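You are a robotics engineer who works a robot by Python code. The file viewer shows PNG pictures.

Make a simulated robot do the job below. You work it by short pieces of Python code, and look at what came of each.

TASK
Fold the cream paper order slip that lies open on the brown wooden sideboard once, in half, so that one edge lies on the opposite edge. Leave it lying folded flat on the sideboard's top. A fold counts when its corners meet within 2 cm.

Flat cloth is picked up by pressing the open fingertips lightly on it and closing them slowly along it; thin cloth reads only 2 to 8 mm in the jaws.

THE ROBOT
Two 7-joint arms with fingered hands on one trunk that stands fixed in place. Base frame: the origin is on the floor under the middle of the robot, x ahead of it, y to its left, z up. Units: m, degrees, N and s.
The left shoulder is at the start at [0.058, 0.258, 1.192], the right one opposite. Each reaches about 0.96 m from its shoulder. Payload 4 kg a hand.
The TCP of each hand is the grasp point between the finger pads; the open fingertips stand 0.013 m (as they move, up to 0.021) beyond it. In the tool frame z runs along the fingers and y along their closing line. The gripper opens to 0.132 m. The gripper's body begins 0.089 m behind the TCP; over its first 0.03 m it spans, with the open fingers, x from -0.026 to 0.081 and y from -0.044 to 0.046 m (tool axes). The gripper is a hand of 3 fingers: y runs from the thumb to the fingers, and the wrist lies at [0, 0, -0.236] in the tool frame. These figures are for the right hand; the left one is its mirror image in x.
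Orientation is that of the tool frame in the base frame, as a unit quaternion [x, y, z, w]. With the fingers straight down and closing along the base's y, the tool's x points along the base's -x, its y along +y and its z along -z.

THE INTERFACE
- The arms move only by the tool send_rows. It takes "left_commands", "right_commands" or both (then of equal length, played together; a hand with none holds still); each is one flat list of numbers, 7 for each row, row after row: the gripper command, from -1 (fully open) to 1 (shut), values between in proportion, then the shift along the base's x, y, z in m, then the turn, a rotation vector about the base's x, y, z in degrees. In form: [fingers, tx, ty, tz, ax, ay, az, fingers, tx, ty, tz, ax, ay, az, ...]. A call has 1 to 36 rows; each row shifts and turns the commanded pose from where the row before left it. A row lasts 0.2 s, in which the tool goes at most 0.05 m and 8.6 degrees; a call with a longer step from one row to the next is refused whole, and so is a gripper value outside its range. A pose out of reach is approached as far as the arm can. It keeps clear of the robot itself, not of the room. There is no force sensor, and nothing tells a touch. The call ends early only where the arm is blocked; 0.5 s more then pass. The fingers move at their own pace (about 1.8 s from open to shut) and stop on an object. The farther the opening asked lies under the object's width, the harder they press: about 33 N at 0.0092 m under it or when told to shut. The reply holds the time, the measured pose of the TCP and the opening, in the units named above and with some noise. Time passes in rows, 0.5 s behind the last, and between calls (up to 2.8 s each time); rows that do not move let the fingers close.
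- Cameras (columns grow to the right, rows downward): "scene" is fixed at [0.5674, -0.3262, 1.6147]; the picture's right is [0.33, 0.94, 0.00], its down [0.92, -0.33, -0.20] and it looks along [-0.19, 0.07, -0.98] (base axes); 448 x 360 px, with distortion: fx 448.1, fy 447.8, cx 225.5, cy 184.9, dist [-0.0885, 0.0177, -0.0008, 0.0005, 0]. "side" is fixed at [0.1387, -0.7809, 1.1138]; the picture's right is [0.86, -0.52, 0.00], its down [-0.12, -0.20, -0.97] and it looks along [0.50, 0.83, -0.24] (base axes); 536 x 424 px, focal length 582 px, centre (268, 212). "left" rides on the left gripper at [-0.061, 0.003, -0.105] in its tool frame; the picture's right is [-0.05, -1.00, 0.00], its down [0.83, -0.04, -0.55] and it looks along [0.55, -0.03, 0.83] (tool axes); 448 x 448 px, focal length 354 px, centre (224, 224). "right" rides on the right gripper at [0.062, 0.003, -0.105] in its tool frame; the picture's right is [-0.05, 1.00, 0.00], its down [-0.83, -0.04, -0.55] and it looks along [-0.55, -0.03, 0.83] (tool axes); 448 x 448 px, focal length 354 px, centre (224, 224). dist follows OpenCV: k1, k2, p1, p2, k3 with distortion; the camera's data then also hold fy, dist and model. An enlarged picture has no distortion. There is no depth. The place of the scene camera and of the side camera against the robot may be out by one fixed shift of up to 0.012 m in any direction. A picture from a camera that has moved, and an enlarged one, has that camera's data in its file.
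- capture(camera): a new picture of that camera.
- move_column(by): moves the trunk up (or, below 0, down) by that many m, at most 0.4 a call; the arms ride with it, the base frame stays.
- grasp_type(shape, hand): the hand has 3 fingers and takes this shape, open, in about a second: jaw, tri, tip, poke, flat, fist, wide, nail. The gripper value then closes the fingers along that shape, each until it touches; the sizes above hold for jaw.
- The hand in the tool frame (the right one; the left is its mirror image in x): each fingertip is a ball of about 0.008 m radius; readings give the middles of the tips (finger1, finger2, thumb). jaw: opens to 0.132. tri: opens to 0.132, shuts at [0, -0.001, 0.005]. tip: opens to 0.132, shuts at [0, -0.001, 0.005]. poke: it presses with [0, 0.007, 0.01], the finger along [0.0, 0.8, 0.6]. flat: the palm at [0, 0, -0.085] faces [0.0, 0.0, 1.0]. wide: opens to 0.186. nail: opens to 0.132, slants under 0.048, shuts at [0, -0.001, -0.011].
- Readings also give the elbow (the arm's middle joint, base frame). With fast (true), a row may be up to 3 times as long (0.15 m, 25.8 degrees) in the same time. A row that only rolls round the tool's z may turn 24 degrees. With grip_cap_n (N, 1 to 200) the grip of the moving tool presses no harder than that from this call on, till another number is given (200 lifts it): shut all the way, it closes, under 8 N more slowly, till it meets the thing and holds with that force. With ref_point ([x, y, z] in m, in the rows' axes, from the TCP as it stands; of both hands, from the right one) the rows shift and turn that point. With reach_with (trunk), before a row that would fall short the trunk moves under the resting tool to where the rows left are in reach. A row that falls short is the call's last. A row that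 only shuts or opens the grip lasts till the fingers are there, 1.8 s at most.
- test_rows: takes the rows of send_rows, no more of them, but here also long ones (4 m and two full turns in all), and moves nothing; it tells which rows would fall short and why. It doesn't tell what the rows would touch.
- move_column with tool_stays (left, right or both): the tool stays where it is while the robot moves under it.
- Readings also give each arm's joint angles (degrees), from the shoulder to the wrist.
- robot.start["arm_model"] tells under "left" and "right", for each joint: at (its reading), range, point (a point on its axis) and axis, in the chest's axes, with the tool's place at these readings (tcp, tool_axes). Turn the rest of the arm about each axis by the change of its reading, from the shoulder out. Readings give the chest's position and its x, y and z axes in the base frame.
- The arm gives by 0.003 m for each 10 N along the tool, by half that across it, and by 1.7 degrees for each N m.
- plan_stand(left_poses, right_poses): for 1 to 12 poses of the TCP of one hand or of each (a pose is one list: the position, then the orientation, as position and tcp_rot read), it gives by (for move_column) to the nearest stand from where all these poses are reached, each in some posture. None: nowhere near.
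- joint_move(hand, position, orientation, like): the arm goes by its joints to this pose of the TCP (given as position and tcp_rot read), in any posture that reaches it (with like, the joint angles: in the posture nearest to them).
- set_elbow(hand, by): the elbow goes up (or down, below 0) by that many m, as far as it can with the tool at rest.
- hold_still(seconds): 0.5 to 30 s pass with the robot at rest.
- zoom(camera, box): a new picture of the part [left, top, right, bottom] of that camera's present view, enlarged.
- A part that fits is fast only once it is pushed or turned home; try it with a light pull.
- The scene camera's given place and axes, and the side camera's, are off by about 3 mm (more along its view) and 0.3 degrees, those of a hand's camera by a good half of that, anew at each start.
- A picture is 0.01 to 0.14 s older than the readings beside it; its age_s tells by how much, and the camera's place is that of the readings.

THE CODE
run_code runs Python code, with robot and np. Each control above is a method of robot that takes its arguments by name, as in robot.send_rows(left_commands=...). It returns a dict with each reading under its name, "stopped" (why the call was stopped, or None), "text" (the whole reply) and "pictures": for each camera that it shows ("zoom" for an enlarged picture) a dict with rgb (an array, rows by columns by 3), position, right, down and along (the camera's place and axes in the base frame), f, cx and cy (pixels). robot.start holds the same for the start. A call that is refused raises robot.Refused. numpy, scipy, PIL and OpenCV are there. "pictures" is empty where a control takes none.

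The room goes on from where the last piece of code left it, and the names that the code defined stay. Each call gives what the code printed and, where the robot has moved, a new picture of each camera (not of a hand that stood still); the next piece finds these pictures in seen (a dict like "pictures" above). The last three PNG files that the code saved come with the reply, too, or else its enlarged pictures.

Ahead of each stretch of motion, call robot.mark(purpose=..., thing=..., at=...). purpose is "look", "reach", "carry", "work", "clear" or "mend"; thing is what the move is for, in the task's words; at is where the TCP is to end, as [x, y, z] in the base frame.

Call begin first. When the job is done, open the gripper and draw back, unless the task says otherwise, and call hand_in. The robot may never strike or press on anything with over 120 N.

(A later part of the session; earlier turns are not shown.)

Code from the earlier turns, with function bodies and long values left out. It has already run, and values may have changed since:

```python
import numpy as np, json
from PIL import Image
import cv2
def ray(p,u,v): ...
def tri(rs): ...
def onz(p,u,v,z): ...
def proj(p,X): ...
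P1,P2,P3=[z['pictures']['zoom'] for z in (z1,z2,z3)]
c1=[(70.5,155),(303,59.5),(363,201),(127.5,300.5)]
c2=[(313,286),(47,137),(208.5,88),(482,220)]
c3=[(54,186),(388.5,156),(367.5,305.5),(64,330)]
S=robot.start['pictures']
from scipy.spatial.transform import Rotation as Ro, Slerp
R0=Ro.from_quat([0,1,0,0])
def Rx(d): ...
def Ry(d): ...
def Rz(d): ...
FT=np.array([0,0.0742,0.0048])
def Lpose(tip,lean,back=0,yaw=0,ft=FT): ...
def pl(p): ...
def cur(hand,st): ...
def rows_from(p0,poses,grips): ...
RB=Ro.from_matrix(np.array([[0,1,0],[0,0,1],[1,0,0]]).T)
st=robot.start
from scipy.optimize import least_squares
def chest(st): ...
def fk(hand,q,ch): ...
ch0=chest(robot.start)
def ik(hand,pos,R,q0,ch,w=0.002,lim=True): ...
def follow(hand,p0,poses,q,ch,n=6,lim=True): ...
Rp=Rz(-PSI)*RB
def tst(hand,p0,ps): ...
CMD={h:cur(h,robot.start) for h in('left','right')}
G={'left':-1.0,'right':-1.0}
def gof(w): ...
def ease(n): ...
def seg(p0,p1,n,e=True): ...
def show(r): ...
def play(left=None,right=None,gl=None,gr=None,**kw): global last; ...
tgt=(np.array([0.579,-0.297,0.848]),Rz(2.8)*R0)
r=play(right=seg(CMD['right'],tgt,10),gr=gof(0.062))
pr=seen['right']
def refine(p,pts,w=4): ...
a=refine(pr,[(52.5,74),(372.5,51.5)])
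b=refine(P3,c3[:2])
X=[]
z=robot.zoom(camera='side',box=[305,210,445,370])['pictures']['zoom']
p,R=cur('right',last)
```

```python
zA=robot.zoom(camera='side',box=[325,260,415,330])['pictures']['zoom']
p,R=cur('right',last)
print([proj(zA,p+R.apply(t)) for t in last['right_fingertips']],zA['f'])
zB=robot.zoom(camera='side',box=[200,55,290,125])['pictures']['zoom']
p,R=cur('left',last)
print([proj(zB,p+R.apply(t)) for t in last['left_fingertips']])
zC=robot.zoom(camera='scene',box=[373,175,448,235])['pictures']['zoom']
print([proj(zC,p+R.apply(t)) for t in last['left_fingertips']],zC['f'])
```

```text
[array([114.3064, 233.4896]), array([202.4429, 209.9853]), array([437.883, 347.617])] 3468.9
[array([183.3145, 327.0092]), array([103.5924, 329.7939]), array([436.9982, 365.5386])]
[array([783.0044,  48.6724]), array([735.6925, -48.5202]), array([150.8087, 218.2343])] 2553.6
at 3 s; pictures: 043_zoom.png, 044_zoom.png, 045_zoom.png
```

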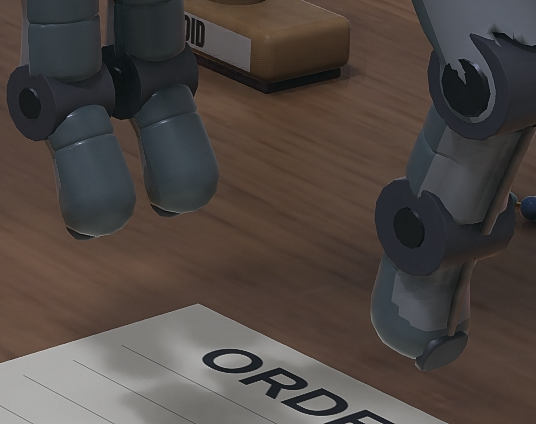

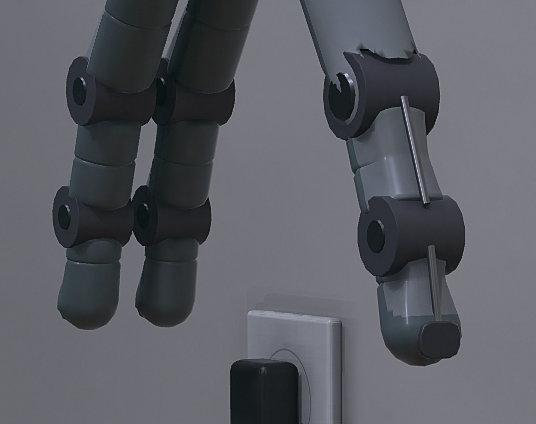

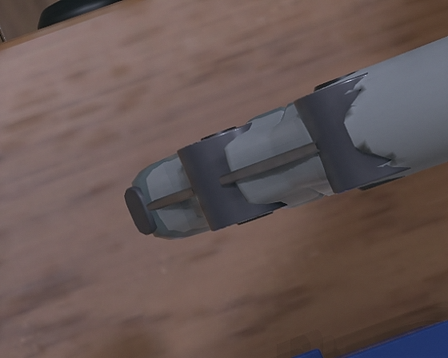

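```python
SH=np.array([0.004,-0.0015,-0.0075]);H=0.7995;XE=0.499
def fx(p):
    q=dict(p);q['position']=np.array(p['position'])+SH;return q
def zoom(cam,box):
    p=robot.zoom(camera=cam,box=[int(b) for b in box])['pictures']['zoom']
    return fx(p) if cam in('scene','side') else p
C0=np.array([tri([ray(fx(P1),*a),ray(fx(P2),*b)])[0] for a,b in zip(c1,c2)]);print(C0,C0.mean(0))
print('knob',tri([ray(fx(S['scene']),386,177),ray(fx(S['side']),179,341)]))
def frame(c,psi):
    s,k=np.sin(np.radians(psi)),np.cos(np.radians(psi))
    u=np.array([s,k,0]);v=np.array([k,-s,0]);c=np.array([c[0],c[1],H])
    return (lambda a,b,z: c+u*a+v*b+np.array([0,0,z])),u,v
def Upose(tip,psi,pitch):
    R=Rz(90-psi)*Ry(pitch)*RB
    return np.array(tip)-R.apply(FT),R
for psi,cy in ((45,-0.16),(45,-0.19),(40,-0.19),(55,-0.16)):
  W,u,v=frame((0.522,cy),psi)
  for y0 in (0,25):
    ps=[([0.579,-0.298,0.815],Rz(2.8+y0)*R0),(W(0.01,0,0.015),Rz(-psi+y0)*R0),(W(-0.04,0,0.06),Rz(-psi+y0)*Ry(0)*R0),
        Upose(W(-0.09,0,0.03),psi,30),Upose(W(-0.085,0,-0.025),psi,0),Upose(W(-0.055,0,-0.02),psi,0),Upose(W(0.0,0,0.08),psi,15),Upose(W(0.032,0,0.008),psi,40),Upose(W(0,0.026,0.008),psi,55)]
    print(psi,cy,y0,tst('right',CMD['right'],ps))
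  lp=Lpose(W(0.056,0,0.008),45,yaw=-psi)
  print('  left',tst('left',CMD['left'],[(lp[0]+[0,0.02,0.06],lp[1]),lp]))
  follow('left',CMD['left'],[lp],last['left_joint angles'],ch0)
```

```text
[[ 0.5446 -0.3634  0.7998]
 [ 0.5385 -0.236   0.7996]
 [ 0.6142 -0.2324  0.7997]
 [ 0.6205 -0.3594  0.7998]] [ 0.5795 -0.2978  0.7997]
knob (array([0.4865, 0.076 , 0.6586]), [np.float64(0.0010258368232871529), np.float64(0.0010258368232872286)])
45 -0.16 0 right hand would fall short: row 2, 3, 4, 5, 6, 7 (row 2: joint 1, 2, 7 at its end (1 is at the shoulder); short by 0.028 m and 8.0 degrees; another posture of the arm re
45 -0.16 25 right hand would fall short: row 2, 4, 5, 6, 7 (row 2: joint 1, 2 at its end (1 is at the shoulder); short by 0.013 m and 4.0 degrees; another posture of the arm reaches 
  left every row is in reach
   [  70.   -4.  -64.   38.  -84.   91. -100.] 0.001 elbow [0.3621 0.207  1.0463]
45 -0.19 0 right hand would fall short: row 2, 3, 4, 5, 6, 7, 8 (row 2: joint 2, 7 at its end (1 is at the shoulder); short by 0.016 m and 6.0 degrees; another posture of the arm re
45 -0.19 25 right hand would fall short: row 4 (row 4: joint 1 at its end (1 is at the shoulder); short by 0.031 m and 15.0 degrees; another posture of the arm reaches the last pose;
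  left every row is in reach
   [  72.  -10.  -64.   30.  -84.   90. -102.] 0.001 elbow [0.3599 0.1735 1.058 ]
40 -0.19 0 right hand would fall short: row 2, 3, 4, 5, 6, 7, 8, 9 (row 2: joint 2, 7 at its end (1 is at the shoulder); short by 0.008 m and 3.0 degrees; another posture of the arm
40 -0.19 25 right hand would fall short: row 4, 5, 6, 7 (row 4: joint 1 at its end (1 is at the shoulder); short by 0.025 m and 12.0 degrees; another posture of the arm reaches the l
  left every row is in reach
   [ 70.  -6. -63.  38. -85.  86. -95.] 0.001 elbow [0.3587 0.1963 1.0436]
55 -0.16 0 right hand would fall short: row 2, 3, 4, 5, 6, 7 (row 2: joint 2, 7 at its end (1 is at the shoulder); short by 0.042 m and 15.0 degrees; another posture of the arm reac
55 -0.16 25 right hand would fall short: row 2, 4, 5, 6, 7, 8 (row 2: joint 1, 2 at its end (1 is at the shoulder); short by 0.012 m and 4.0 degrees; another posture of the arm reach
  left every row is in reach
   [  75.  -13.  -65.   20.  -84.   98. -114.] 0.002 elbow [0.3624 0.155  1.078 ]
at 3 s; pictures: scene, side
```

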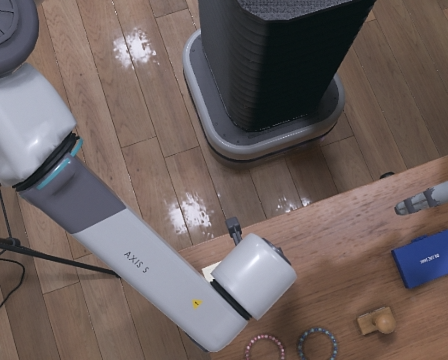

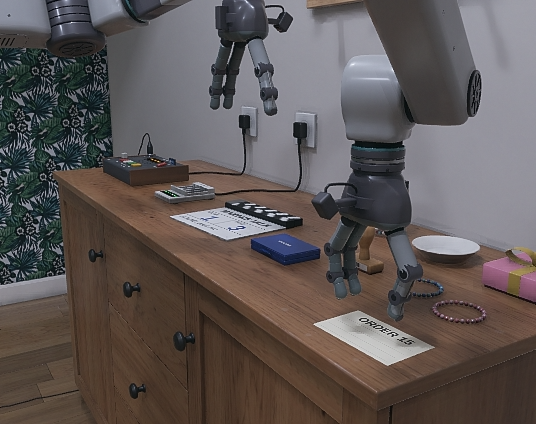

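```python
def ik_e(hand,pos,R,q0,ch,ez):
    q0=np.array(q0,float)
    def f(q):
        p,Q,pts=fk(hand,q,ch)
        return np.r_[(p-pos)*100,(Q*R.inv()).as_rotvec()*20,(pts[3][2]-ez)*2,(q-q0)*0.0003]
    s=least_squares(f,q0,max_nfev=80);return s.x,np.linalg.norm(s.fun[:6])
ch=chest(last)
psi=45;W,u,v=frame((0.522,-0.175),psi)
for y0 in (25,45):
  print('y0',y0)
  ps=[(np.array([0.579,-0.298,0.815]),Rz(2.8+y0)*R0,1.0),(W(0.01,0,0.015),Rz(-psi+y0)*R0,1.0)]
  q=[20,60,0,90,-100,95,100]
  for p,R,ez in ps:
    for e in (1.1,1.0,0.95):
        q,er=ik_e('right',p,R,q,ch,e);print(e,np.round(q),round(er,3),fk('right',q,ch)[2][3])
for nm,(p,R) in dict(a=Upose(W(-0.09,0,0.03),psi,30),b=Upose(W(-0.055,0,-0.02),psi,0),c=Upose(W(0.0,0,0.08),psi,15),d=Upose(W(0.032,0,0.008),psi,40),e=Upose(W(0,0.0,0.008),psi,55)).items():
    q=[-10,35,10,115,-120,50,150]
    for e in (1.0,0.93,0.88):
        q,er=ik_e('right',p,R,q,ch,e);print(nm,e,np.round(q),round(er,3),fk('right',q,ch)[2][3])
```

```text
y0 25
1.1 [  72.   52.  -73.   82. -105.   84.   91.] 0.0 [ 0.272  -0.5062  1.0989]
1.0 [  47.   41.  -33.   84. -128.  101.   83.] 0.0 [ 0.2478 -0.4663  1.0007]
0.95 [  39.   30.  -15.   87. -145.  110.   74.] 0.0 [ 0.2371 -0.418   0.9505]
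1.1 [  77.   43.  -82.   92. -106.   84.  158.] 0.0 [ 0.3102 -0.4676  1.0989]
1.0 [  52.   36.  -48.   94. -125.  101.  151.] 0.0 [ 0.2745 -0.4385  1.0006]
0.95 [  42.   28.  -32.   95. -139.  109.  143.] 0.0 [ 0.2515 -0.4004  0.9504]
y0 45
1.1 [  72.   52.  -73.   82. -105.   84.   71.] 0.0 [ 0.272  -0.5062  1.0989]
1.0 [  47.   41.  -33.   84. -128.  101.   63.] 0.0 [ 0.2478 -0.4663  1.0007]
0.95 [  39.   30.  -15.   87. -145.  110.   54.] 0.0 [ 0.2372 -0.418   0.9505]
1.1 [  77.   43.  -82.   92. -106.   84.  138.] 0.0 [ 0.3103 -0.4676  1.0989]
1.0 [  52.   36.  -48.   94. -125.  101.  131.] 0.0 [ 0.2745 -0.4385  1.0006]
0.95 [  42.   28.  -32.   95. -139.  109.  123.] 0.0 [ 0.2515 -0.4004  0.9504]
a 1.0 [-31.  49.   1. 111. -70.  27.  97.] 0.0 [-0.058  -0.5123  0.9991]
a 0.93 [-27.  27.  13. 110. -90.  47. 103.] 0.0 [-0.0867 -0.4196  0.9305]
a 0.88 [ -19.    5.   25.  110. -106.   68.  100.] 0.0 [-0.0725 -0.3009  0.8809]
b 1.0 [ 20.  58. -75.  95.  49.  45. -10.] 0.0 [ 0.1082 -0.5305  0.9948]
b 0.93 [ -6.  43. -36.  88.   7.  39.  17.] 0.0 [ 0.0208 -0.4734  0.9318]
b 0.88 [-11.  21. -10.  80. -37.  49.  45.] 0.0 [-0.0191 -0.3748  0.8822]
c 1.0 [ -7.  56. -31. 115.  -1.   7.  35.] 0.001 [ 0.0297 -0.5295  0.9895]
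c 0.93 [-13.  39. -12. 106. -61.  24.  86.] 0.0 [-0.0082 -0.4661  0.9316]
c 0.88 [-13.  18.   4. 104. -86.  44.  96.] 0.0 [-0.0299 -0.3634  0.8809]
d 1.0 [  10.   58.  -32.  106. -108.   27.  151.] 0.0 [ 0.0919 -0.536   0.9993]
d 0.93 [  -2.   41.  -11.  106. -114.   42.  140.] 0.0 [ 0.0416 -0.4744  0.9304]
d 0.88 [  -6.   22.    2.  107. -121.   56.  129.] 0.0 [ 0.013  -0.3868  0.8805]
e 1.0 [   6.   57.  -20.  114. -118.   52.  161.] 0.0 [ 0.0814 -0.5373  0.9996]
e 0.93 [  -2.   40.   -4.  114. -125.   65.  151.] 0.0 [ 0.043  -0.4745  0.9303]
e 0.88 [  -4.   22.    6.  115. -133.   76.  139.] 0.0 [ 0.0224 -0.3895  0.8805]
at 3 s; pictures: none, as the robot has not moved
```

```python
psi=50;W,u,v=frame((0.520,-0.168),psi)
W0,u0,v0=frame(C0.mean(0),-2.75)
def Vpose(tip,yaw,tilt=5):
    R=Rz(yaw)*Rx(-tilt)*R0
    return np.array(tip)-R.apply(FT),R
for y0 in (15,25,35):
    a=Vpose(W0(0.015,0,0.0065),2.75+y0);b=Vpose(W(0.015,0,0.0065),-psi+y0)
    print(y0,a[0],b[0],tst('right',CMD['right'],[a,b]))
    follow('right',CMD['right'],[a,b],last['right_joint angles'],ch)
lp=Lpose(W(0.056,0,0.008),45,yaw=-45)
print('  left',tst('left',CMD['left'],[(lp[0]+[0,0.02,0.06],lp[1]),lp]))
follow('left',CMD['left'],[lp],last['left_joint angles'],ch);
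```

```text
15 [ 0.6012 -0.3528  0.8172] [ 0.4893 -0.2186  0.8172] every row is in reach
   [-60. 139.  32.  78. -66.  54.  95.] 0.0 elbow [ 0.3174 -0.4672  1.2653]
   [-55. 147.  32.  99. -70.  52. 172.] 0.0 elbow [ 0.3339 -0.4279  1.2996]
25 [ 0.613  -0.3479  0.8172] [ 0.5004 -0.225   0.8172] every row is in reach
   [-62. 140.  34.  76. -66.  54.  84.] 0.0 elbow [ 0.3218 -0.4637  1.2596]
   [-55. 147.  32.  98. -70.  52. 161.] 0.0 elbow [ 0.3344 -0.428   1.2985]
35 [ 0.6237 -0.3409  0.8172] [ 0.5125 -0.2294  0.8172] every row is in reach
   [-63. 140.  36.  74. -66.  54.  74.] 0.0 elbow [ 0.3261 -0.4598  1.2542]
   [-56. 147.  32.  96. -70.  52. 150.] 0.0 elbow [ 0.3354 -0.4278  1.2959]
  left every row is in reach
   [  71.   -6.  -64.   35.  -84.   90. -101.] 0.001 elbow [0.3625 0.1941 1.0513]
at 3 s; pictures: scene, side
```

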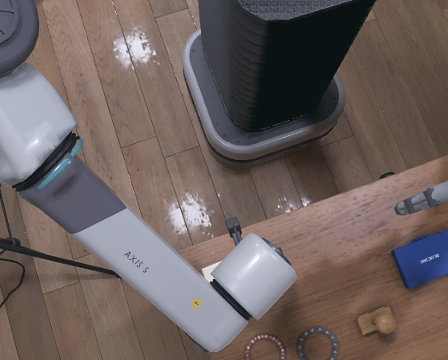

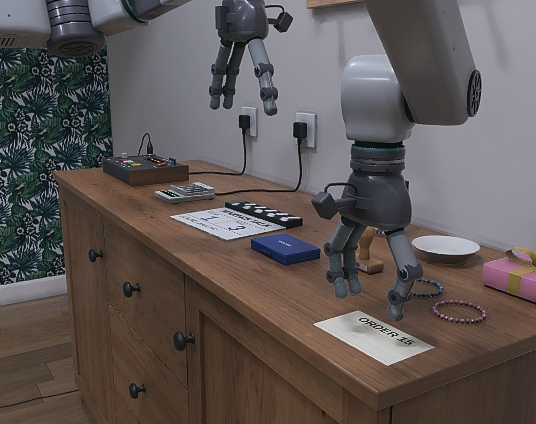

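```python
y0=25
a1=Vpose(W0(0.012,0,0.016),2.75+y0);a2=Vpose(W0(0.012,0,0.007),2.75+y0)
robot.mark(purpose='reach',thing='cream paper order slip',at=a2[0].tolist())
r=play(right=seg(CMD['right'],a1,6)+seg(a1,a2,3),gr=-1)
z=zoom('side',[305,270,445,380])
```

```text
t 5.2; stopped None; 
left pos [0.5656, -0.0153, 1.0582] err mm [-0.2  0.2  0.3] rot err [0. 0. 0.] open 0.1318 q [96.1, 12.7, -70.0, 71.9, -98.6, 107.7, -32.6]
   tips tool [[-0.012, 0.0742, 0.0048], [0.0118, 0.0743, 0.0048], [0.0001, -0.0752, 0.0045]] base [[0.5776, 0.0589, 1.0537], [0.5538, 0.059, 1.0537], [0.5655, -0.0905, 1.0534]]
right pos [0.6131, -0.3478, 0.8178] err mm [-0.   3.1  0.1] rot err [ 0.31  0.36 -0.07] open 0.131 q [-60.7, 138.9, 34.0, 77.6, -66.5, 54.6, 85.0]
   tips tool [[0.0124, 0.074, 0.0052], [-0.0119, 0.0735, 0.005], [0.0003, -0.0754, 0.0038]] base [[0.568, -0.2886, 0.8068], [0.5898, -0.2778, 0.8069], [0.6479, -0.4148, 0.82]]
at 5 s; pictures: scene, right, side, 065_zoom.png
```

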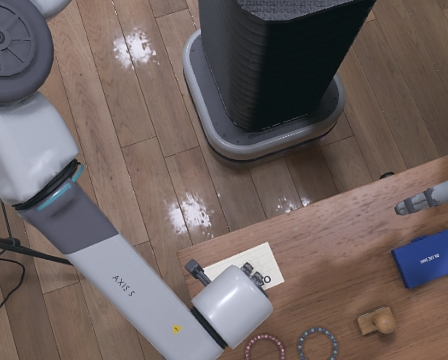

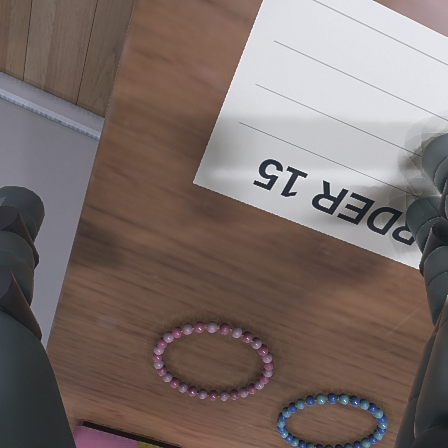

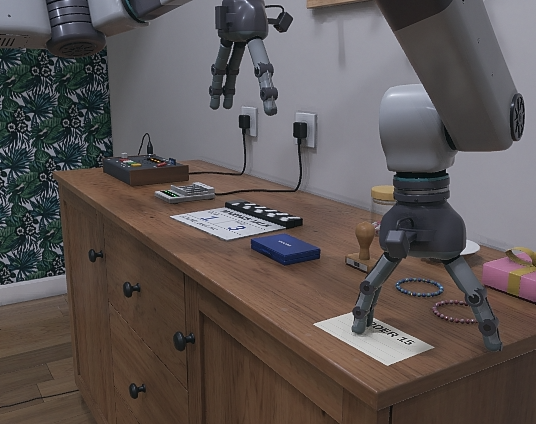

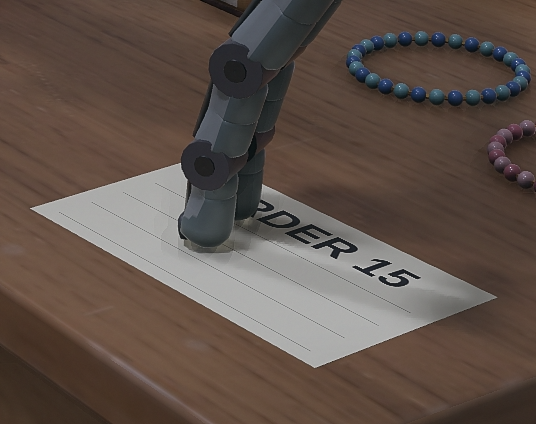

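```python
z=zoom('side',[330,305,400,350])
p,R=cur('right',last);t=p+R.apply(last['right_fingertips'][0])
print(proj(z,t),proj(z,[t[0],t[1],H]),z['f'])
pr2=seen['right']
cFR=refine(pr2,[(193,183)])[0]
print(cFR,onz(pr2,*cFR,H),tri([ray(pr2,*cFR),ray(P3,*c3[3])]),C0[3])
```

```text
[218.385  222.8787] [216.6799 265.8952] 4460.0
[192.0459 182.2587] [ 0.6206 -0.3617  0.7995] (array([ 0.618 , -0.3607,  0.804 ]), [np.float64(0.001253894732205819), np.float64(0.0012538947322058925)]) [ 0.6205 -0.3594  0.7998]
at 5 s; pictures: 067_zoom.png
```

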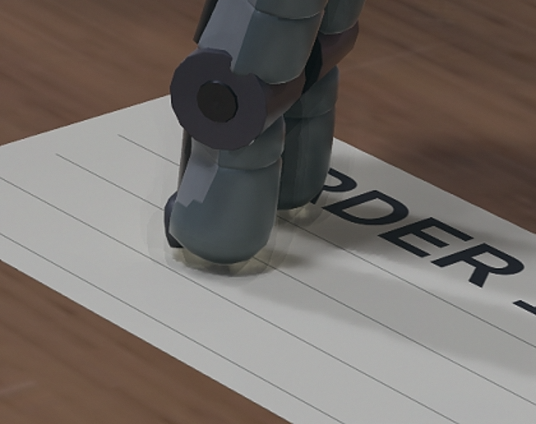

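```python
OFF=np.array([0,-0.002,0])
def dragpose(t,zz=0.0055):
    # centre path bows a little away from the edge
    c=C0.mean(0)[:2]*(1-t)+np.array([0.520,-0.168])*t+np.array([0.012,0])*np.sin(np.pi*t)
    ps=-2.75*(1-t)+psi*t
    Wt,_,_=frame(c,ps)
    return Vpose(Wt(0.012,0,zz),-ps+y0)
robot.mark(purpose='work',thing='cream paper order slip (slide one end over the edge)',at=dragpose(1)[0].tolist())
ps=[dragpose(0)]+[dragpose(t) for t in (0.02,0.07,0.14,0.22,0.30)]
r=play(right=ps)
z=zoom('side',[285,250,445,380])
```

```text
t 6.9; stopped None; 
left pos [0.5654, -0.0153, 1.0581] err mm [-0.4  0.2  0.2] rot err [0. 0. 0.] open 0.1318 q [95.7, 12.7, -70.3, 71.6, -98.7, 107.4, -32.8]
   tips tool [[-0.012, 0.0742, 0.0048], [0.0118, 0.0743, 0.0048], [0.0001, -0.0752, 0.0045]] base [[0.5774, 0.0589, 1.0536], [0.5536, 0.059, 1.0536], [0.5653, -0.0905, 1.0533]]
right pos [0.5878, -0.3176, 0.8178] err mm [-1.4  1.5  1.6] rot err [ 0.49  0.11 -0.09] open 0.1321 q [-59.6, 140.9, 33.1, 82.4, -67.4, 54.1, 106.3]
   tips tool [[0.0119, 0.0738, 0.0053], [-0.0114, 0.0747, 0.0055], [0.0003, -0.0754, 0.0038]] base [[0.5612, -0.2484, 0.8067], [0.5838, -0.2428, 0.8065], [0.603, -0.3915, 0.8199]]
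at 7 s; pictures: scene, right, side, 069_zoom.png
```

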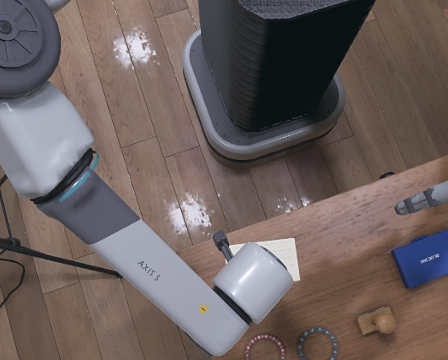

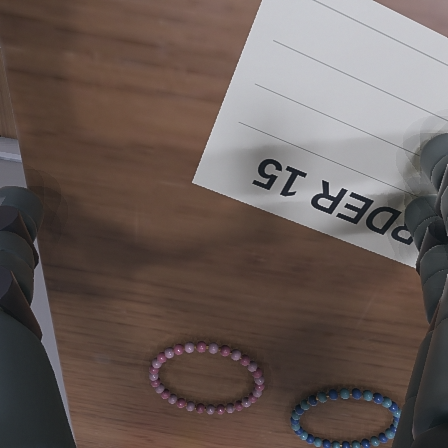

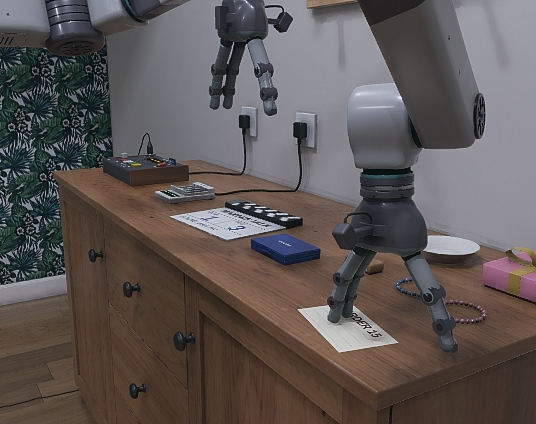

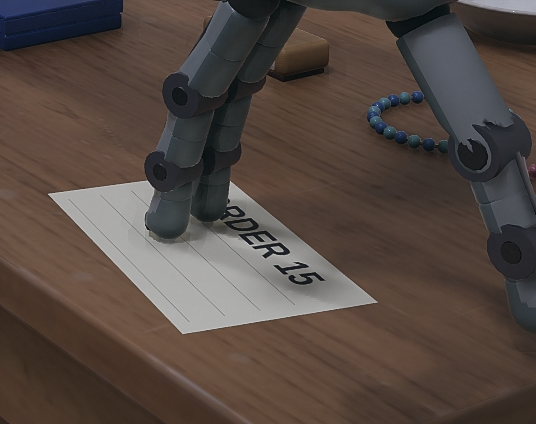

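```python
ps=[dragpose(t) for t in (0.35,0.43,0.52,0.61,0.70,0.78,0.86,0.92,0.97,1.0)]
r=play(right=ps)
z=zoom('side',[230,230,390,360])
```

```text
t 9.4; stopped None; 
left pos [0.5654, -0.0154, 1.0582] err mm [-0.4  0.1  0.3] rot err [0. 0. 0.] open 0.1318 q [95.9, 12.6, -70.2, 71.7, -98.6, 107.6, -32.7]
   tips tool [[-0.012, 0.0742, 0.0048], [0.0118, 0.0743, 0.0048], [0.0001, -0.0752, 0.0045]] base [[0.5774, 0.0588, 1.0537], [0.5536, 0.0589, 1.0537], [0.5653, -0.0906, 1.0534]]
right pos [0.4972, -0.2245, 0.818] err mm [-0.9  2.4  1.8] rot err [ 0.7  -0.33 -0.09] open 0.1307 q [-56.6, 144.2, 35.1, 99.3, -73.3, 53.8, 163.0]
   tips tool [[0.0125, 0.0726, 0.0047], [-0.0118, 0.0746, 0.0056], [0.0003, -0.0754, 0.0038]] base [[0.5164, -0.1539, 0.808], [0.5393, -0.1625, 0.8069], [0.4649, -0.2927, 0.8198]]
at 9 s; pictures: scene, right, side, 072_zoom.png
```

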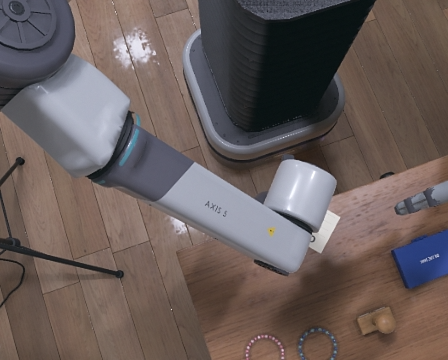

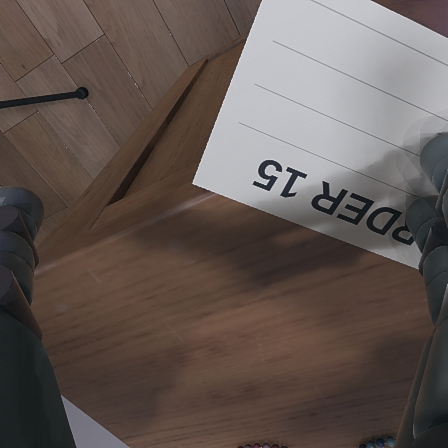

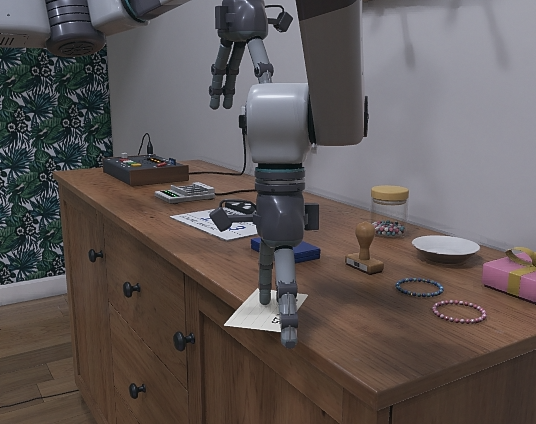

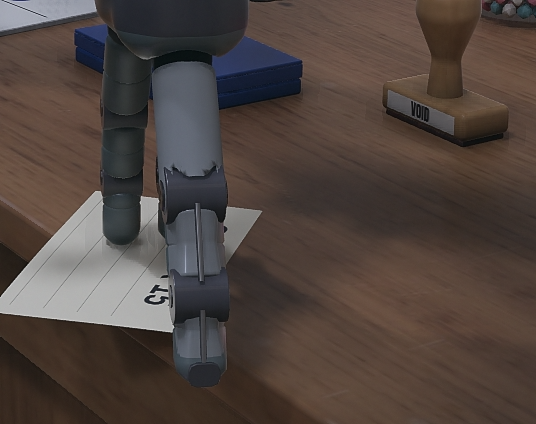

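```python
z=zoom('side',[215,275,320,345])
pr3=seen['right']
print([proj(z,W(a,b,0)) for a,b in((-0.0635,-0.038),(0.0635,-0.038),(0.0635,0.038),(-0.0635,0.038))])
print('FR by hand cam',onz(pr3,*refine(pr3,[(192,184)])[0],H),W(-0.0635,0.038,0))
zs=zoom('scene',[290,190,360,265])
print([proj(zs,W(a,b,0)) for a,b in((0.0635,-0.038),(0.0635,0.038))])
```

```text
[array([ 57.9653, 282.3626]), array([231.738 , 103.3726]), array([491.6275, 135.7124]), array([355.1789, 326.1432])]
FR by hand cam [ 0.4942 -0.2383  0.7995] [ 0.4958 -0.2379  0.7995]
[array([291.3053, 140.5512]), array([197.9752, 313.0608])]
at 10 s; pictures: 074_zoom.png, 075_zoom.png
```

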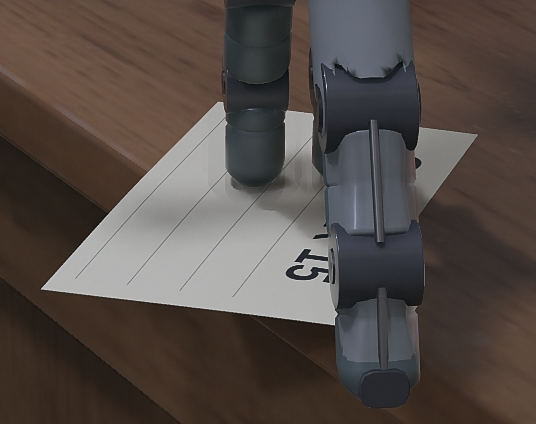

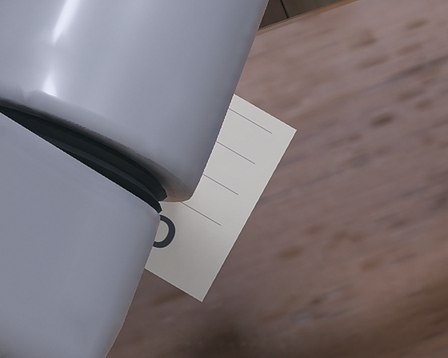

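```python
NL=(onz(z,221,101.5,H),onz(zs,296.5,129.5,H));FL=(onz(z,478.5,133.5,H),onz(zs,202,302,H))
print(NL,FL)
NLm,FLm=np.mean(NL,0),np.mean(FL,0)
vv=(FLm-NLm)/np.linalg.norm(FLm-NLm);psi_m=np.degrees(np.arctan2(-vv[1],vv[0]));uu=np.array([-vv[1],vv[0],0])
cm=(NLm+FLm)/2-0.0635*uu;print(psi_m,cm,np.linalg.norm(FLm-NLm))
for dz in (0,0.002,0.004): print(dz,onz(z,41,289,H-dz),NLm-0.127*uu)

from scipy.optimize import minimize
def simulate(path,mu=0.8,Lg=0.08,N=30,mut=0.4,verbose=False):
    # units mm; sheet clamped at pin u=56, free end at u=-63.5; path: list of (u,z,pitch)
    L=119.5;h=L/N;Lg*=1000
    th=np.zeros(N);K=0.02
    def nodes(th):
        d=np.c_[-np.cos(th),np.sin(th)]*h
        return np.vstack([[56,0],np.array([56,0])+np.cumsum(d,0)])
    M=4
    Wm=np.zeros((N*M,N+1))
    for i in range(N):
        for k in range(M):
            a=(k+1)/M;Wm[i*M+k,i]=1-a;Wm[i*M+k,i+1]=a
    def finger(p):
        c=np.array(p[:2]);a=np.radians(p[2])
        d=c+19*np.array([-np.cos(a),np.sin(a)]);e=d+24*np.array([-np.cos(a-0.26),np.sin(a-0.26)])
        return [(c,d,7.5),(d,e,7.5)]
    LF=[(np.array([56,8.]),np.array([56+60,68.]),7.8)]
    def cap(P,caps):
        pen=np.zeros(len(P));n=np.zeros_like(P)
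        for a,b,r in caps:
            t=np.clip((P-a)@(b-a)/((b-a)@(b-a)),0,1);d=P-(a+t[:,None]*(b-a));D=np.linalg.norm(d,axis=1)+1e-9
            m=r-D>pen;pen[m]=(r-D)[m];n[m]=(d/D[:,None])[m]
        return pen,n
    out=[];prev=path[0]
    for p in path:
        P0=Wm@nodes(th)
        pen0,n0=cap(P0,finger(prev));t0=np.c_[-n0[:,1],n0[:,0]]
        a=-np.radians(p[2]-prev[2]);Rm=np.array([[np.cos(a),-np.sin(a)],[np.sin(a),np.cos(a)]])
        Pa=(P0-np.array(prev[:2]))@Rm.T+np.array(p[:2])
        fp=finger(p);fn=K*pen0*mu
        def E(t):
            P=Wm@nodes(t);g=np.zeros_like(P)
            dt=np.diff(np.r_[0,t]);e=0.5*np.sum(dt**2)/h
            gt=dt/h;gt[:-1]-=dt[1:]/h
            w=h/M/Lg**3;e+=w*P[:,1].sum();g[:,1]+=w
            q=np.minimum(P[:,1],0)*(P[:,0]>-28);e+=0.5*K*np.sum(q**2);g[:,1]+=K*q
            for caps in (fp,LF):
                pen,n=cap(P,caps);e+=0.5*K*np.sum(pen**2);g-=K*pen[:,None]*n
            s=np.sum((P-Pa)*t0,1);rt=np.sqrt(s*s+0.03**2);e+=np.sum(fn*rt);g+=(fn*s/rt)[:,None]*t0
            gn=(Wm.T@g)[1:];c=np.cumsum(gn[::-1],0)[::-1]
            gt+=h*(c[:,0]*np.sin(t)+c[:,1]*np.cos(t))
            return e*1e3,gt*1e3
        th=minimize(E,th,jac=True,method='L-BFGS-B',options=dict(maxiter=300,ftol=1e-12,gtol=1e-5)).x
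        P=Wm@nodes(th);pen,n=cap(P,fp)
        sc=L-(np.argmax(pen)+1)*h/M if pen.max()>0 else np.nan
        out.append((nodes(th),p,sc,np.degrees(th[-1]),np.max(np.abs(np.diff(th)))/h));prev=p
    return out
from scipy.interpolate import CubicSpline,PchipInterpolator
def mkpath(wp,step=0.8):
    wp=np.array(wp,float);s=np.r_[0,np.cumsum(np.linalg.norm(np.diff(wp[:,:2],axis=0),axis=1))]
    return PchipInterpolator(s,wp)(np.linspace(0,s[-1],int(s[-1]/step)))
def draw(outs,name):
    sc=4;Hh=125*sc;img=np.full((Hh*len(outs),190*sc,3),255,np.uint8)
    for k,out in enumerate(outs):
        f=lambda P:np.c_[(np.array(P)[:,0]+90)*sc,k*Hh+Hh-(np.array(P)[:,1]+15)*sc].astype(np.int32)
        cv2.polylines(img,[f([[-28,0],[100,0]])],False,(150,100,50),1)
        cv2.circle(img,tuple(map(int,f([[56,8]])[0])),8*sc,(0,150,0),1)
        for o in out[::18]+[out[-1]]:
            cv2.polylines(img,[f(o[0])],False,(0,0,0),1,cv2.LINE_AA);cv2.circle(img,tuple(map(int,f([o[1][:2]])[0])),int(7.5*sc),(255,0,0),1)
    Image.fromarray(img).save(name)
import time
wp=[(-51,-10,0),(-47,10,0),(-34,35,3),(-12,55,8),(12,58,16),(30,45,26),(36,25,35),(35,8,40)]
outs=[]
for mu in (0.3,0.8):
    t=time.time();o=simulate(mkpath(wp),mu=mu);outs.append(o)
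    print(mu,time.time()-t,[(round(x[2],0),round(x[3])) for x in o[::14]+[o[-1]]],'Rmin',1/max(x[4] for x in o),'end',o[-1][0][-1])
draw(outs,'sim.png')
```

```text
(array([ 0.5424, -0.0952,  0.7995]), array([ 0.5409, -0.0945,  0.7995])) (array([ 0.5909, -0.1531,  0.7995]), array([ 0.5897, -0.1533,  0.7995]))
50.137564730980955 [ 0.5172 -0.1647  0.7995] 0.07595658653954779
0 [ 0.4417 -0.181   0.7995] [ 0.4441 -0.1763  0.7995]
0.002 [ 0.4436 -0.177   0.7975] [ 0.4441 -0.1763  0.7995]
0.004 [ 0.4456 -0.1731  0.7955] [ 0.4441 -0.1763  0.7995]
0.3 16.601744651794434 [(nan, -2), (np.float64(15.0), 10), (np.float64(17.0), 18), (np.float64(20.0), 28), (np.float64(22.0), 37), (np.float64(24.0), 47), (np.float64(26.0), 58), (np.float64(30.0), 68), (np.float64(36.0), 78), (np.float64(42.0), 90), (np.float64(51.0), 100), (np.float64(64.0), 106), (np.float64(77.0), 105), (np.float64(90.0), 94), (np.float64(98.0), 62), (np.float64(100.0), 40)] Rmin 11.965021331726378 end [-30.8322  80.8338]
0.8 16.94393515586853 [(nan, -2), (np.float64(15.0), 10), (np.float64(17.0), 19), (np.float64(20.0), 28), (np.float64(22.0), 38), (np.float64(24.0), 49), (np.float64(26.0), 60), (np.float64(29.0), 73), (np.float64(34.0), 87), (np.float64(36.0), 105), (np.float64(39.0), 126), (np.float64(41.0), 151), (np.float64(43.0), 161), (np.float64(45.0), 136), (np.float64(46.0), 134), (np.float64(46.0), 121)] Rmin 4.728503373460478 end [61.5386 32.4087]
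at 10 s; pictures: sim.png
```

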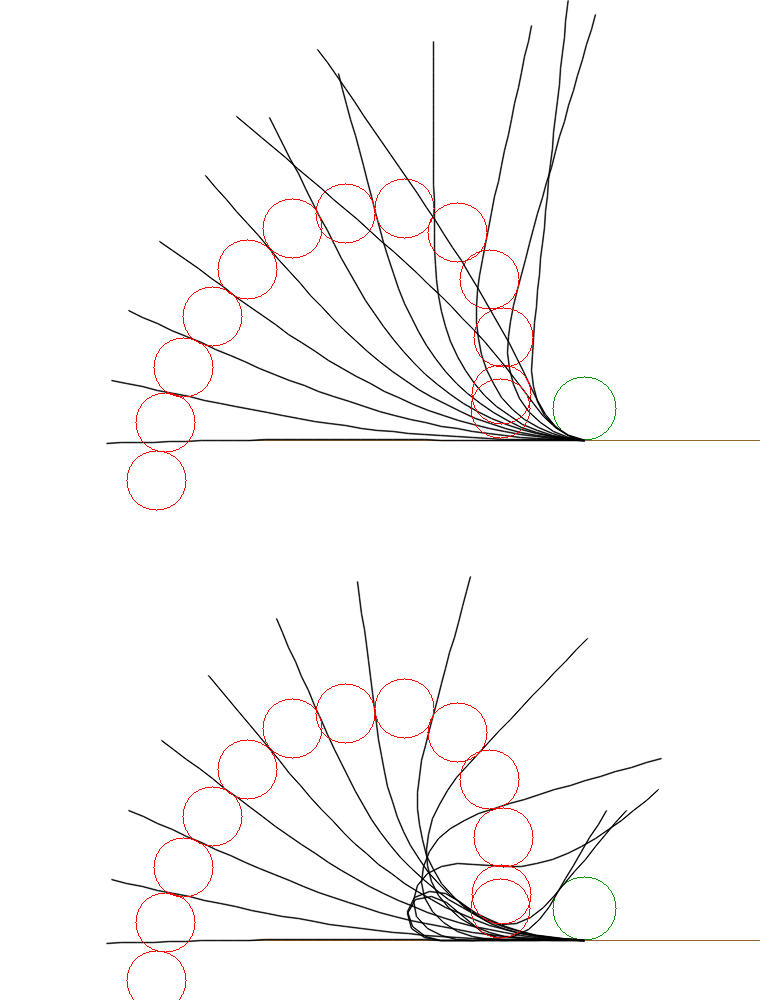

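```python
import os;print(os.cpu_count())
def summ(o): return [(int(x[2]) if x[2]==x[2] else None,round(x[3])) for x in o[::16]+[o[-1]]],'Rmin',round(1/max(x[4] for x in o),1),'end',o[-1][0][-1]
wpA=[(-51,-10,0),(-51,10,0),(-44,40,0),(-26,68,0),(0,82,3),(25,78,10),(45,62,20),(48,42,30),(38,22,37),(35,8,40)]
outs=[]
for mu in (0.3,0.6,1.0):
    o=simulate(mkpath(wpA,1.0),mu=mu);outs.append(o);print(mu,summ(o))
draw(outs,'sim.png')
```

```text
2
0.3 ([(None, -2), (12, 13), (11, 26), (11, 39), (9, 51), (8, 64), (9, 77), (10, 93), (15, 111), (20, 129), (23, 153), (25, 175), (24, 160), (24, 143), (21, 121)], 'Rmin', np.float64(6.6), 'end', array([50.7915, 14.1573]))
0.6 ([(None, -2), (12, 13), (11, 26), (11, 38), (9, 51), (9, 64), (9, 76), (10, 92), (13, 114), (15, 134), (18, 157), (19, 178), (20, 174), (18, 153), (17, 125)], 'Rmin', np.float64(7.0), 'end', array([48.989 , 10.5638]))
1.0 ([(None, -2), (12, 13), (11, 25), (11, 38), (10, 50), (9, 63), (9, 75), (11, 91), (13, 113), (15, 133), (18, 157), (19, 178), (20, 173), (18, 152), (17, 124)], 'Rmin', np.float64(6.9), 'end', array([49.1532, 11.1135]))
at 10 s; pictures: sim.png
```

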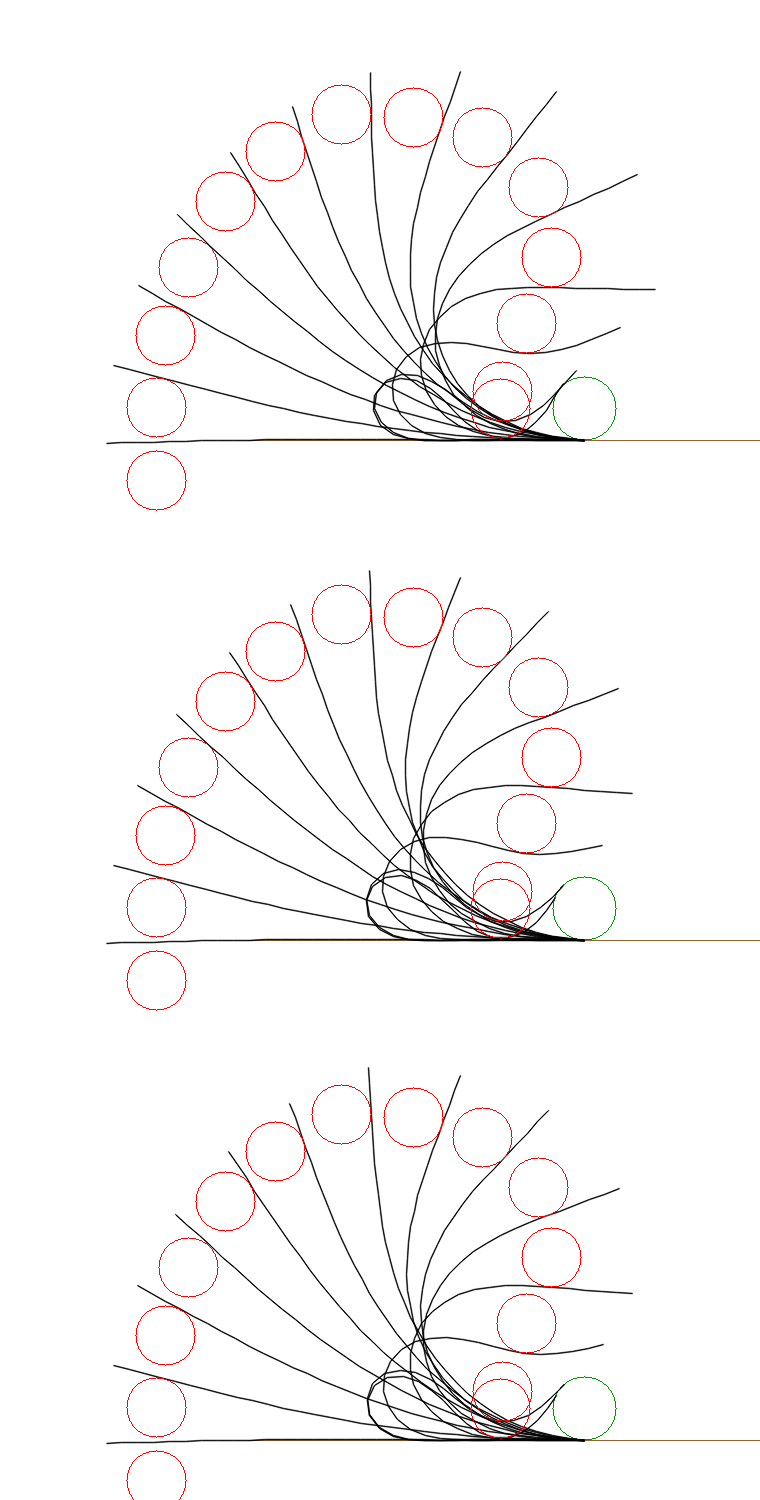

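```python
psi=50.1;W,u,v=frame(cm[:2],psi)
def UP(a,zz,pitch,b=-0.003): return Upose(W(a/1000,b,zz/1000),psi,pitch)
sweep=[UP(-51,-14,0),UP(-44,35,0),UP(-5,75,3),UP(40,57,20),UP(40,35,32),UP(30,8,40)]
lift=(CMD['right'][0]+np.array([0,0,0.025]),CMD['right'][1])
for via in ([UP(-90,60,45),UP(-95,-14,0)],[UP(-90,100,45),UP(-95,-14,0)],[UP(-60,80,60),UP(-110,70,35),UP(-95,-14,0)],[UP(-60,80,60),UP(-130,110,35),UP(-95,-14,0)],[UP(-90,130,30),UP(-95,-14,0)]):
    print(tst('right',CMD['right'],[lift]+via+sweep))
ch=chest(last)
qa,_=ik('right',*UP(-20,60,85),last['right_joint angles'],ch)
for tg in (UP(-100,40,20),UP(-110,10,5)):
    qb,e=ik_e('right',*tg,[-13,39,-12,106,-61,24,86],ch,0.92);print(np.round(qa),np.round(qb))
    for t in np.linspace(0,1,9):
        p,R,_=fk('right',qa+(qb-qa)*t,ch);print(np.round(p+R.apply(FT),3),np.round(p+R.apply([0,-0.075,0.004]),3))
```

```text
right hand would fall short: row 3, 4, 5, 6, 7 (row 3: joint 1 at its end (1 is at the shoulder); short by 0.063 m and 26.0 degrees; another posture of the arm reaches th
right hand would fall short: row 3, 4, 5, 6, 7 (row 3: joint 1 at its end (1 is at the shoulder); short by 0.073 m and 23.0 degrees; another posture of the arm reaches th
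right hand would fall short: row 4, 5, 6, 7, 8 (row 4: joint 1 at its end (1 is at the shoulder); short by 0.076 m and 23.0 degrees; another posture of the arm reaches th
right hand would fall short: row 4 (row 4: joint 7 at its end (1 is at the shoulder); short by 0.103 m and 22.0 degrees; another posture of the arm reaches the last pose;
every row is in reach
[-35. 147.  11. 116. -53.  30. 172.] [-31.  16.  12. 110. -82.  43.  88.]
[ 0.501 -0.179  0.862] [ 0.389 -0.277  0.848]
[ 0.508 -0.199  0.878] [ 0.401 -0.296  0.842]
[ 0.508 -0.221  0.887] [ 0.407 -0.314  0.83 ]
[ 0.503 -0.242  0.889] [ 0.409 -0.328  0.811]
[ 0.492 -0.258  0.885] [ 0.407 -0.334  0.788]
[ 0.477 -0.266  0.875] [ 0.403 -0.33   0.763]
[ 0.462 -0.264  0.862] [ 0.399 -0.317  0.738]
[ 0.448 -0.251  0.849] [ 0.397 -0.293  0.716]
[ 0.439 -0.227  0.839] [ 0.399 -0.26   0.7  ]
[-35. 147.  11. 116. -53.  30. 172.] [-27.  23.  -4.  97. -38.  39.  47.]
[ 0.501 -0.179  0.862] [ 0.389 -0.277  0.848]
[ 0.518 -0.208  0.879] [ 0.409 -0.304  0.843]
[ 0.524 -0.24   0.887] [ 0.421 -0.33   0.828]
[ 0.519 -0.269  0.886] [ 0.424 -0.349  0.804]
[ 0.506 -0.291  0.877] [ 0.422 -0.358  0.773]
[ 0.487 -0.3    0.86 ] [ 0.417 -0.352  0.739]
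[ 0.465 -0.294  0.841] [ 0.413 -0.329  0.705]
[ 0.445 -0.271  0.822] [ 0.414 -0.292  0.678]
[ 0.431 -0.233  0.81 ] [ 0.42  -0.242  0.661]
at 10 s; pictures: scene, side
```

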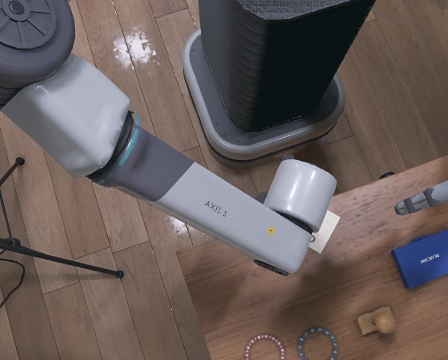

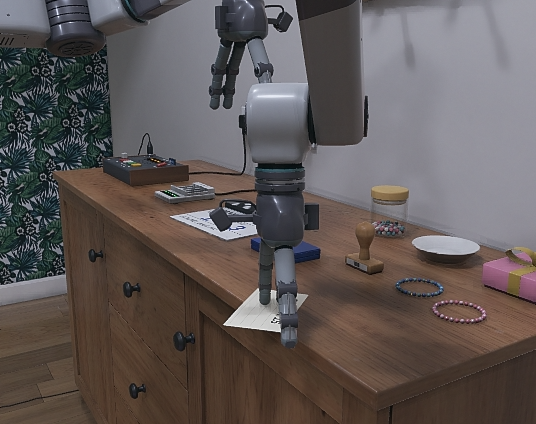

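```python
Rl=CMD['right'][1]
l1=(CMD['right'][0]+np.array([0,0,0.012]),Rl)
Rl2=Rz(-28)*Rx(8)*R0
l2=(W(-0.035,0,0.065)-Rl2.apply(FT),Rl2)
print(tst('right',CMD['right'],[l1,l2]))
qa,_=ik('right',*l2,last['right_joint angles'],ch)
tg=UP(-100,35,15)
qb,e=ik_e('right',*tg,[-13,39,-12,106,-61,24,86],ch,0.92);print(np.round(qa),np.round(qb),e)
for t in np.linspace(0,1,9):
    p,R,pts=fk('right',qa+(qb-qa)*t,ch);print(np.round(p+R.apply(FT),3),np.round(p+R.apply([0,-0.075,0.004]),3),np.round(pts[3],3))
for lean,yw in ((55,-45),(55,-40),(52,-45)):
    lp=Lpose(W(0.056,0,0.008),lean,yaw=yw)
    print('  left',tst('left',CMD['left'],[(lp[0]+[0.01,0.02,0.05],lp[1]),lp]))
    follow('left',CMD['left'],[lp],last['left_joint angles'],ch);
```

```text
every row is in reach
[-46. 124.  31. 113. -79.  49. 161.] [-30.  18.   7. 106. -69.  40.  76.] 1.7612835034055564e-05
[ 0.49  -0.187  0.864] [ 0.421 -0.318  0.845] [ 0.24  -0.529  1.29 ]
[ 0.495 -0.229  0.87 ] [ 0.421 -0.353  0.832] [ 0.182 -0.569  1.253]
[ 0.491 -0.264  0.87 ] [ 0.414 -0.379  0.813] [ 0.121 -0.592  1.208]
[ 0.48  -0.288  0.865] [ 0.404 -0.391  0.788] [ 0.061 -0.596  1.157]
[ 0.467 -0.3    0.856] [ 0.394 -0.39   0.761] [ 0.006 -0.582  1.102]
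[ 0.453 -0.299  0.845] [ 0.387 -0.373  0.733] [-0.041 -0.549  1.048]
[ 0.443 -0.286  0.836] [ 0.386 -0.343  0.71 ] [-0.079 -0.501  0.997]
[ 0.437 -0.261  0.831] [ 0.393 -0.302  0.695] [-0.104 -0.438  0.953]
[ 0.439 -0.227  0.834] [ 0.408 -0.252  0.691] [-0.116 -0.366  0.921]
  left every row is in reach
   [  70.   -8.  -60.   26.  -79.   95. -108.] 0.002 elbow [0.3589 0.184  1.0511]
  left every row is in reach
   [  68.   -4.  -59.   34.  -79.   90. -101.] 0.001 elbow [0.3557 0.2059 1.0353]
  left every row is in reach
   [  70.   -7.  -61.   29.  -80.   93. -105.] 0.001 elbow [0.3595 0.1901 1.0493]
at 10 s; pictures: scene, side
```

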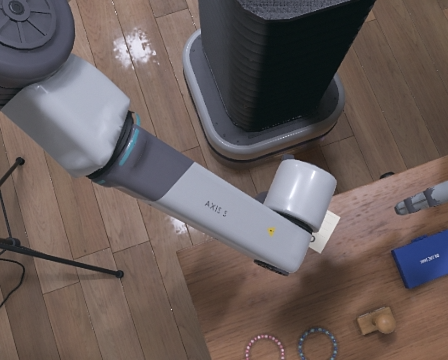

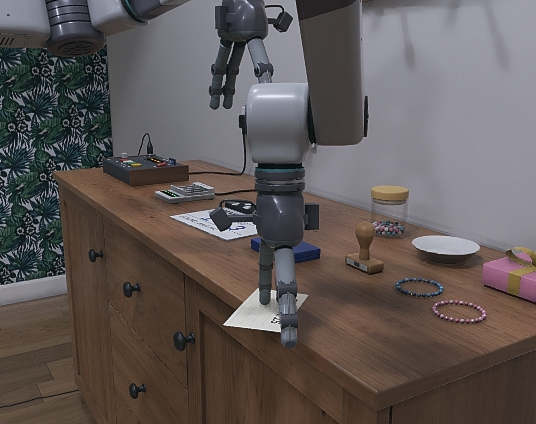

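```python
robot.mark(purpose='reach',thing='overhanging end of the order slip',at=tg[0].tolist())
r=play(right=seg(CMD['right'],l1,2,False)+seg(l1,l2,4))
r=robot.joint_move(hand='right',position=tg[0].tolist(),orientation=tg[1].as_quat().tolist(),like=[float(x) for x in qb])
CMD['right']=tg;last=r;show(r)
```

```text
t 11.2; stopped None; 
left pos [0.5656, -0.0153, 1.0579] err mm [-0.2  0.2  0. ] rot err [0. 0. 0.] open 0.1318 q [95.7, 12.7, -70.3, 71.6, -98.7, 107.4, -32.9]
   tips tool [[-0.012, 0.0742, 0.0048], [0.0118, 0.0743, 0.0048], [0.0001, -0.0752, 0.0045]] base [[0.5776, 0.0589, 1.0534], [0.5538, 0.059, 1.0534], [0.5655, -0.0905, 1.0531]]
right pos [0.4545, -0.2511, 0.8597] err mm [-1.1  1.5  0.8] rot err [ 0.32  0.16 -0.19] open 0.1314 q [-46.5, 124.2, 31.2, 114.1, -79.2, 49.3, 162.2]
   tips tool [[0.0119, 0.074, 0.0053], [-0.0124, 0.0748, 0.0052], [0.0003, -0.0754, 0.0038]] base [[0.479, -0.1803, 0.8651], [0.5008, -0.1911, 0.8652], [0.4192, -0.3162, 0.8452]]
t 15.7; stopped None; 
left pos [0.5655, -0.0156, 1.0581] err mm [-0.3 -0.1  0.2] rot err [0. 0. 0.] open 0.1318 q [96.1, 12.5, -70.1, 71.3, -98.6, 107.6, -33.0]
   tips tool [[-0.012, 0.0742, 0.0048], [0.0118, 0.0743, 0.0048], [0.0001, -0.0752, 0.0045]] base [[0.5775, 0.0586, 1.0536], [0.5537, 0.0587, 1.0536], [0.5654, -0.0908, 1.0533]]
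right pos [0.419, -0.2416, 0.7633] err mm [-1.3  0.3 -0.8] rot err [-0.09 -0.05  0.06] open 0.1314 q [-30.5, 17.8, 7.6, 107.5, -70.1, 39.8, 76.6]
   tips tool [[0.0119, 0.074, 0.0053], [-0.0124, 0.0748, 0.0052], [0.0003, -0.0754, 0.0038]] base [[0.4299, -0.2168, 0.8334], [0.4456, -0.2353, 0.8342], [0.4067, -0.2517, 0.6895]]
at 16 s; pictures: scene, right, side
```

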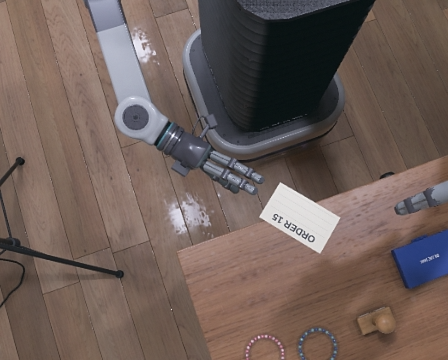

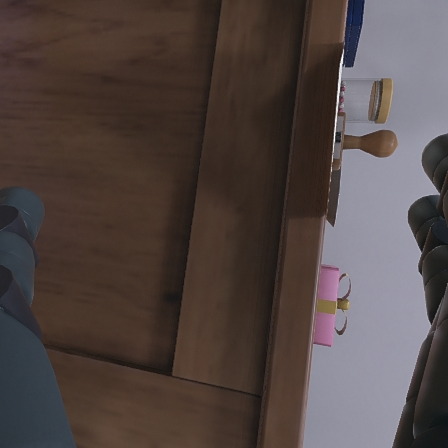

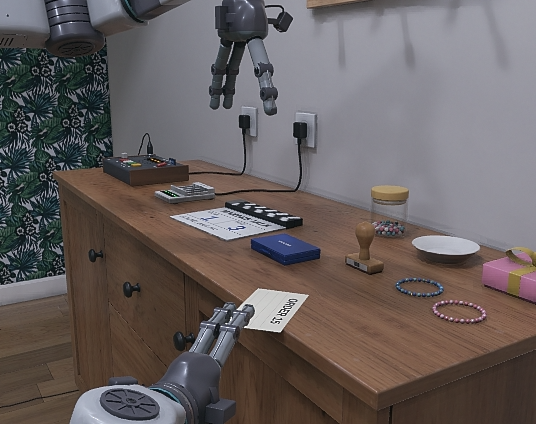

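```python
zs=zoom('scene',[225,160,355,264])
def loc(X): d=np.array(X)-W(0,0,0);return np.round(np.array([d@u,d@v,d[2]])*1000,1)
cor=[(-0.0635,-0.038),(0.0635,-0.038),(0.0635,0.038),(-0.0635,0.038)]
pp=refine(zs,[proj(zs,W(a,b,0)) for a,b in cor],8)
print(pp,[loc(onz(zs,*x,H)) for x in pp])
p,R=cur('right',last);print([proj(zs,p+R.apply(t)) for t in last['right_fingertips'][:2]])
def pit(a): return np.degrees(np.arcsin(np.clip((a+44)/150,0,1)))
outs=[]
wpB=[(a,b,pit(a)) for a,b in [(-50,-10),(-50,10),(-43,37),(-25,61),(0,73),(23,70),(41,56)]]+[(44,39,37),(35,21,39),(31,8,40)]
for mu,Lg in ((0.3,0.08),(1.0,0.08),(0.6,0.05)):
    o=simulate(mkpath(wpB,1.0),mu=mu,Lg=Lg);outs.append(o);print(mu,summ(o))
draw(outs,'sim.png')
```

```text
[[188.1429  75.7667]
 [395.588  198.0216]
 [324.9396 321.1497]
 [115.8805 193.7792]] [array([-64. , -39.7,   0. ]), array([ 63.3, -37.9,   0. ]), array([61.6, 38.4,  0. ]), array([-65.8,  35.9,  -0. ])]
[array([112.5307,  65.4856]), array([ 89.4258, 104.9002])]
0.3 ([(None, -2), (13, 13), (13, 26), (13, 39), (13, 52), (15, 67), (17, 83), (23, 97), (30, 113), (40, 134), (45, 161), (46, 140), (49, 135), (30, 127)], 'Rmin', np.float64(4.8), 'end', array([52.9537, 16.7863]))
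1.0 ([(None, -2), (13, 13), (13, 25), (13, 38), (13, 51), (15, 67), (16, 84), (19, 105), (21, 127), (23, 152), (26, 176), (26, 158), (28, 139), (29, 127)], 'Rmin', np.float64(5.8), 'end', array([51.7745, 15.157 ]))
0.6 ([(0, -5), (13, 18), (12, 33), (12, 47), (11, 61), (12, 75), (12, 91), (14, 111), (15, 132), (18, 156), (20, 179), (21, 172), (21, 150), (21, 179)], 'Rmin', np.float64(6.4), 'end', array([50.9935,  0.0788]))
at 16 s; pictures: sim.png
```

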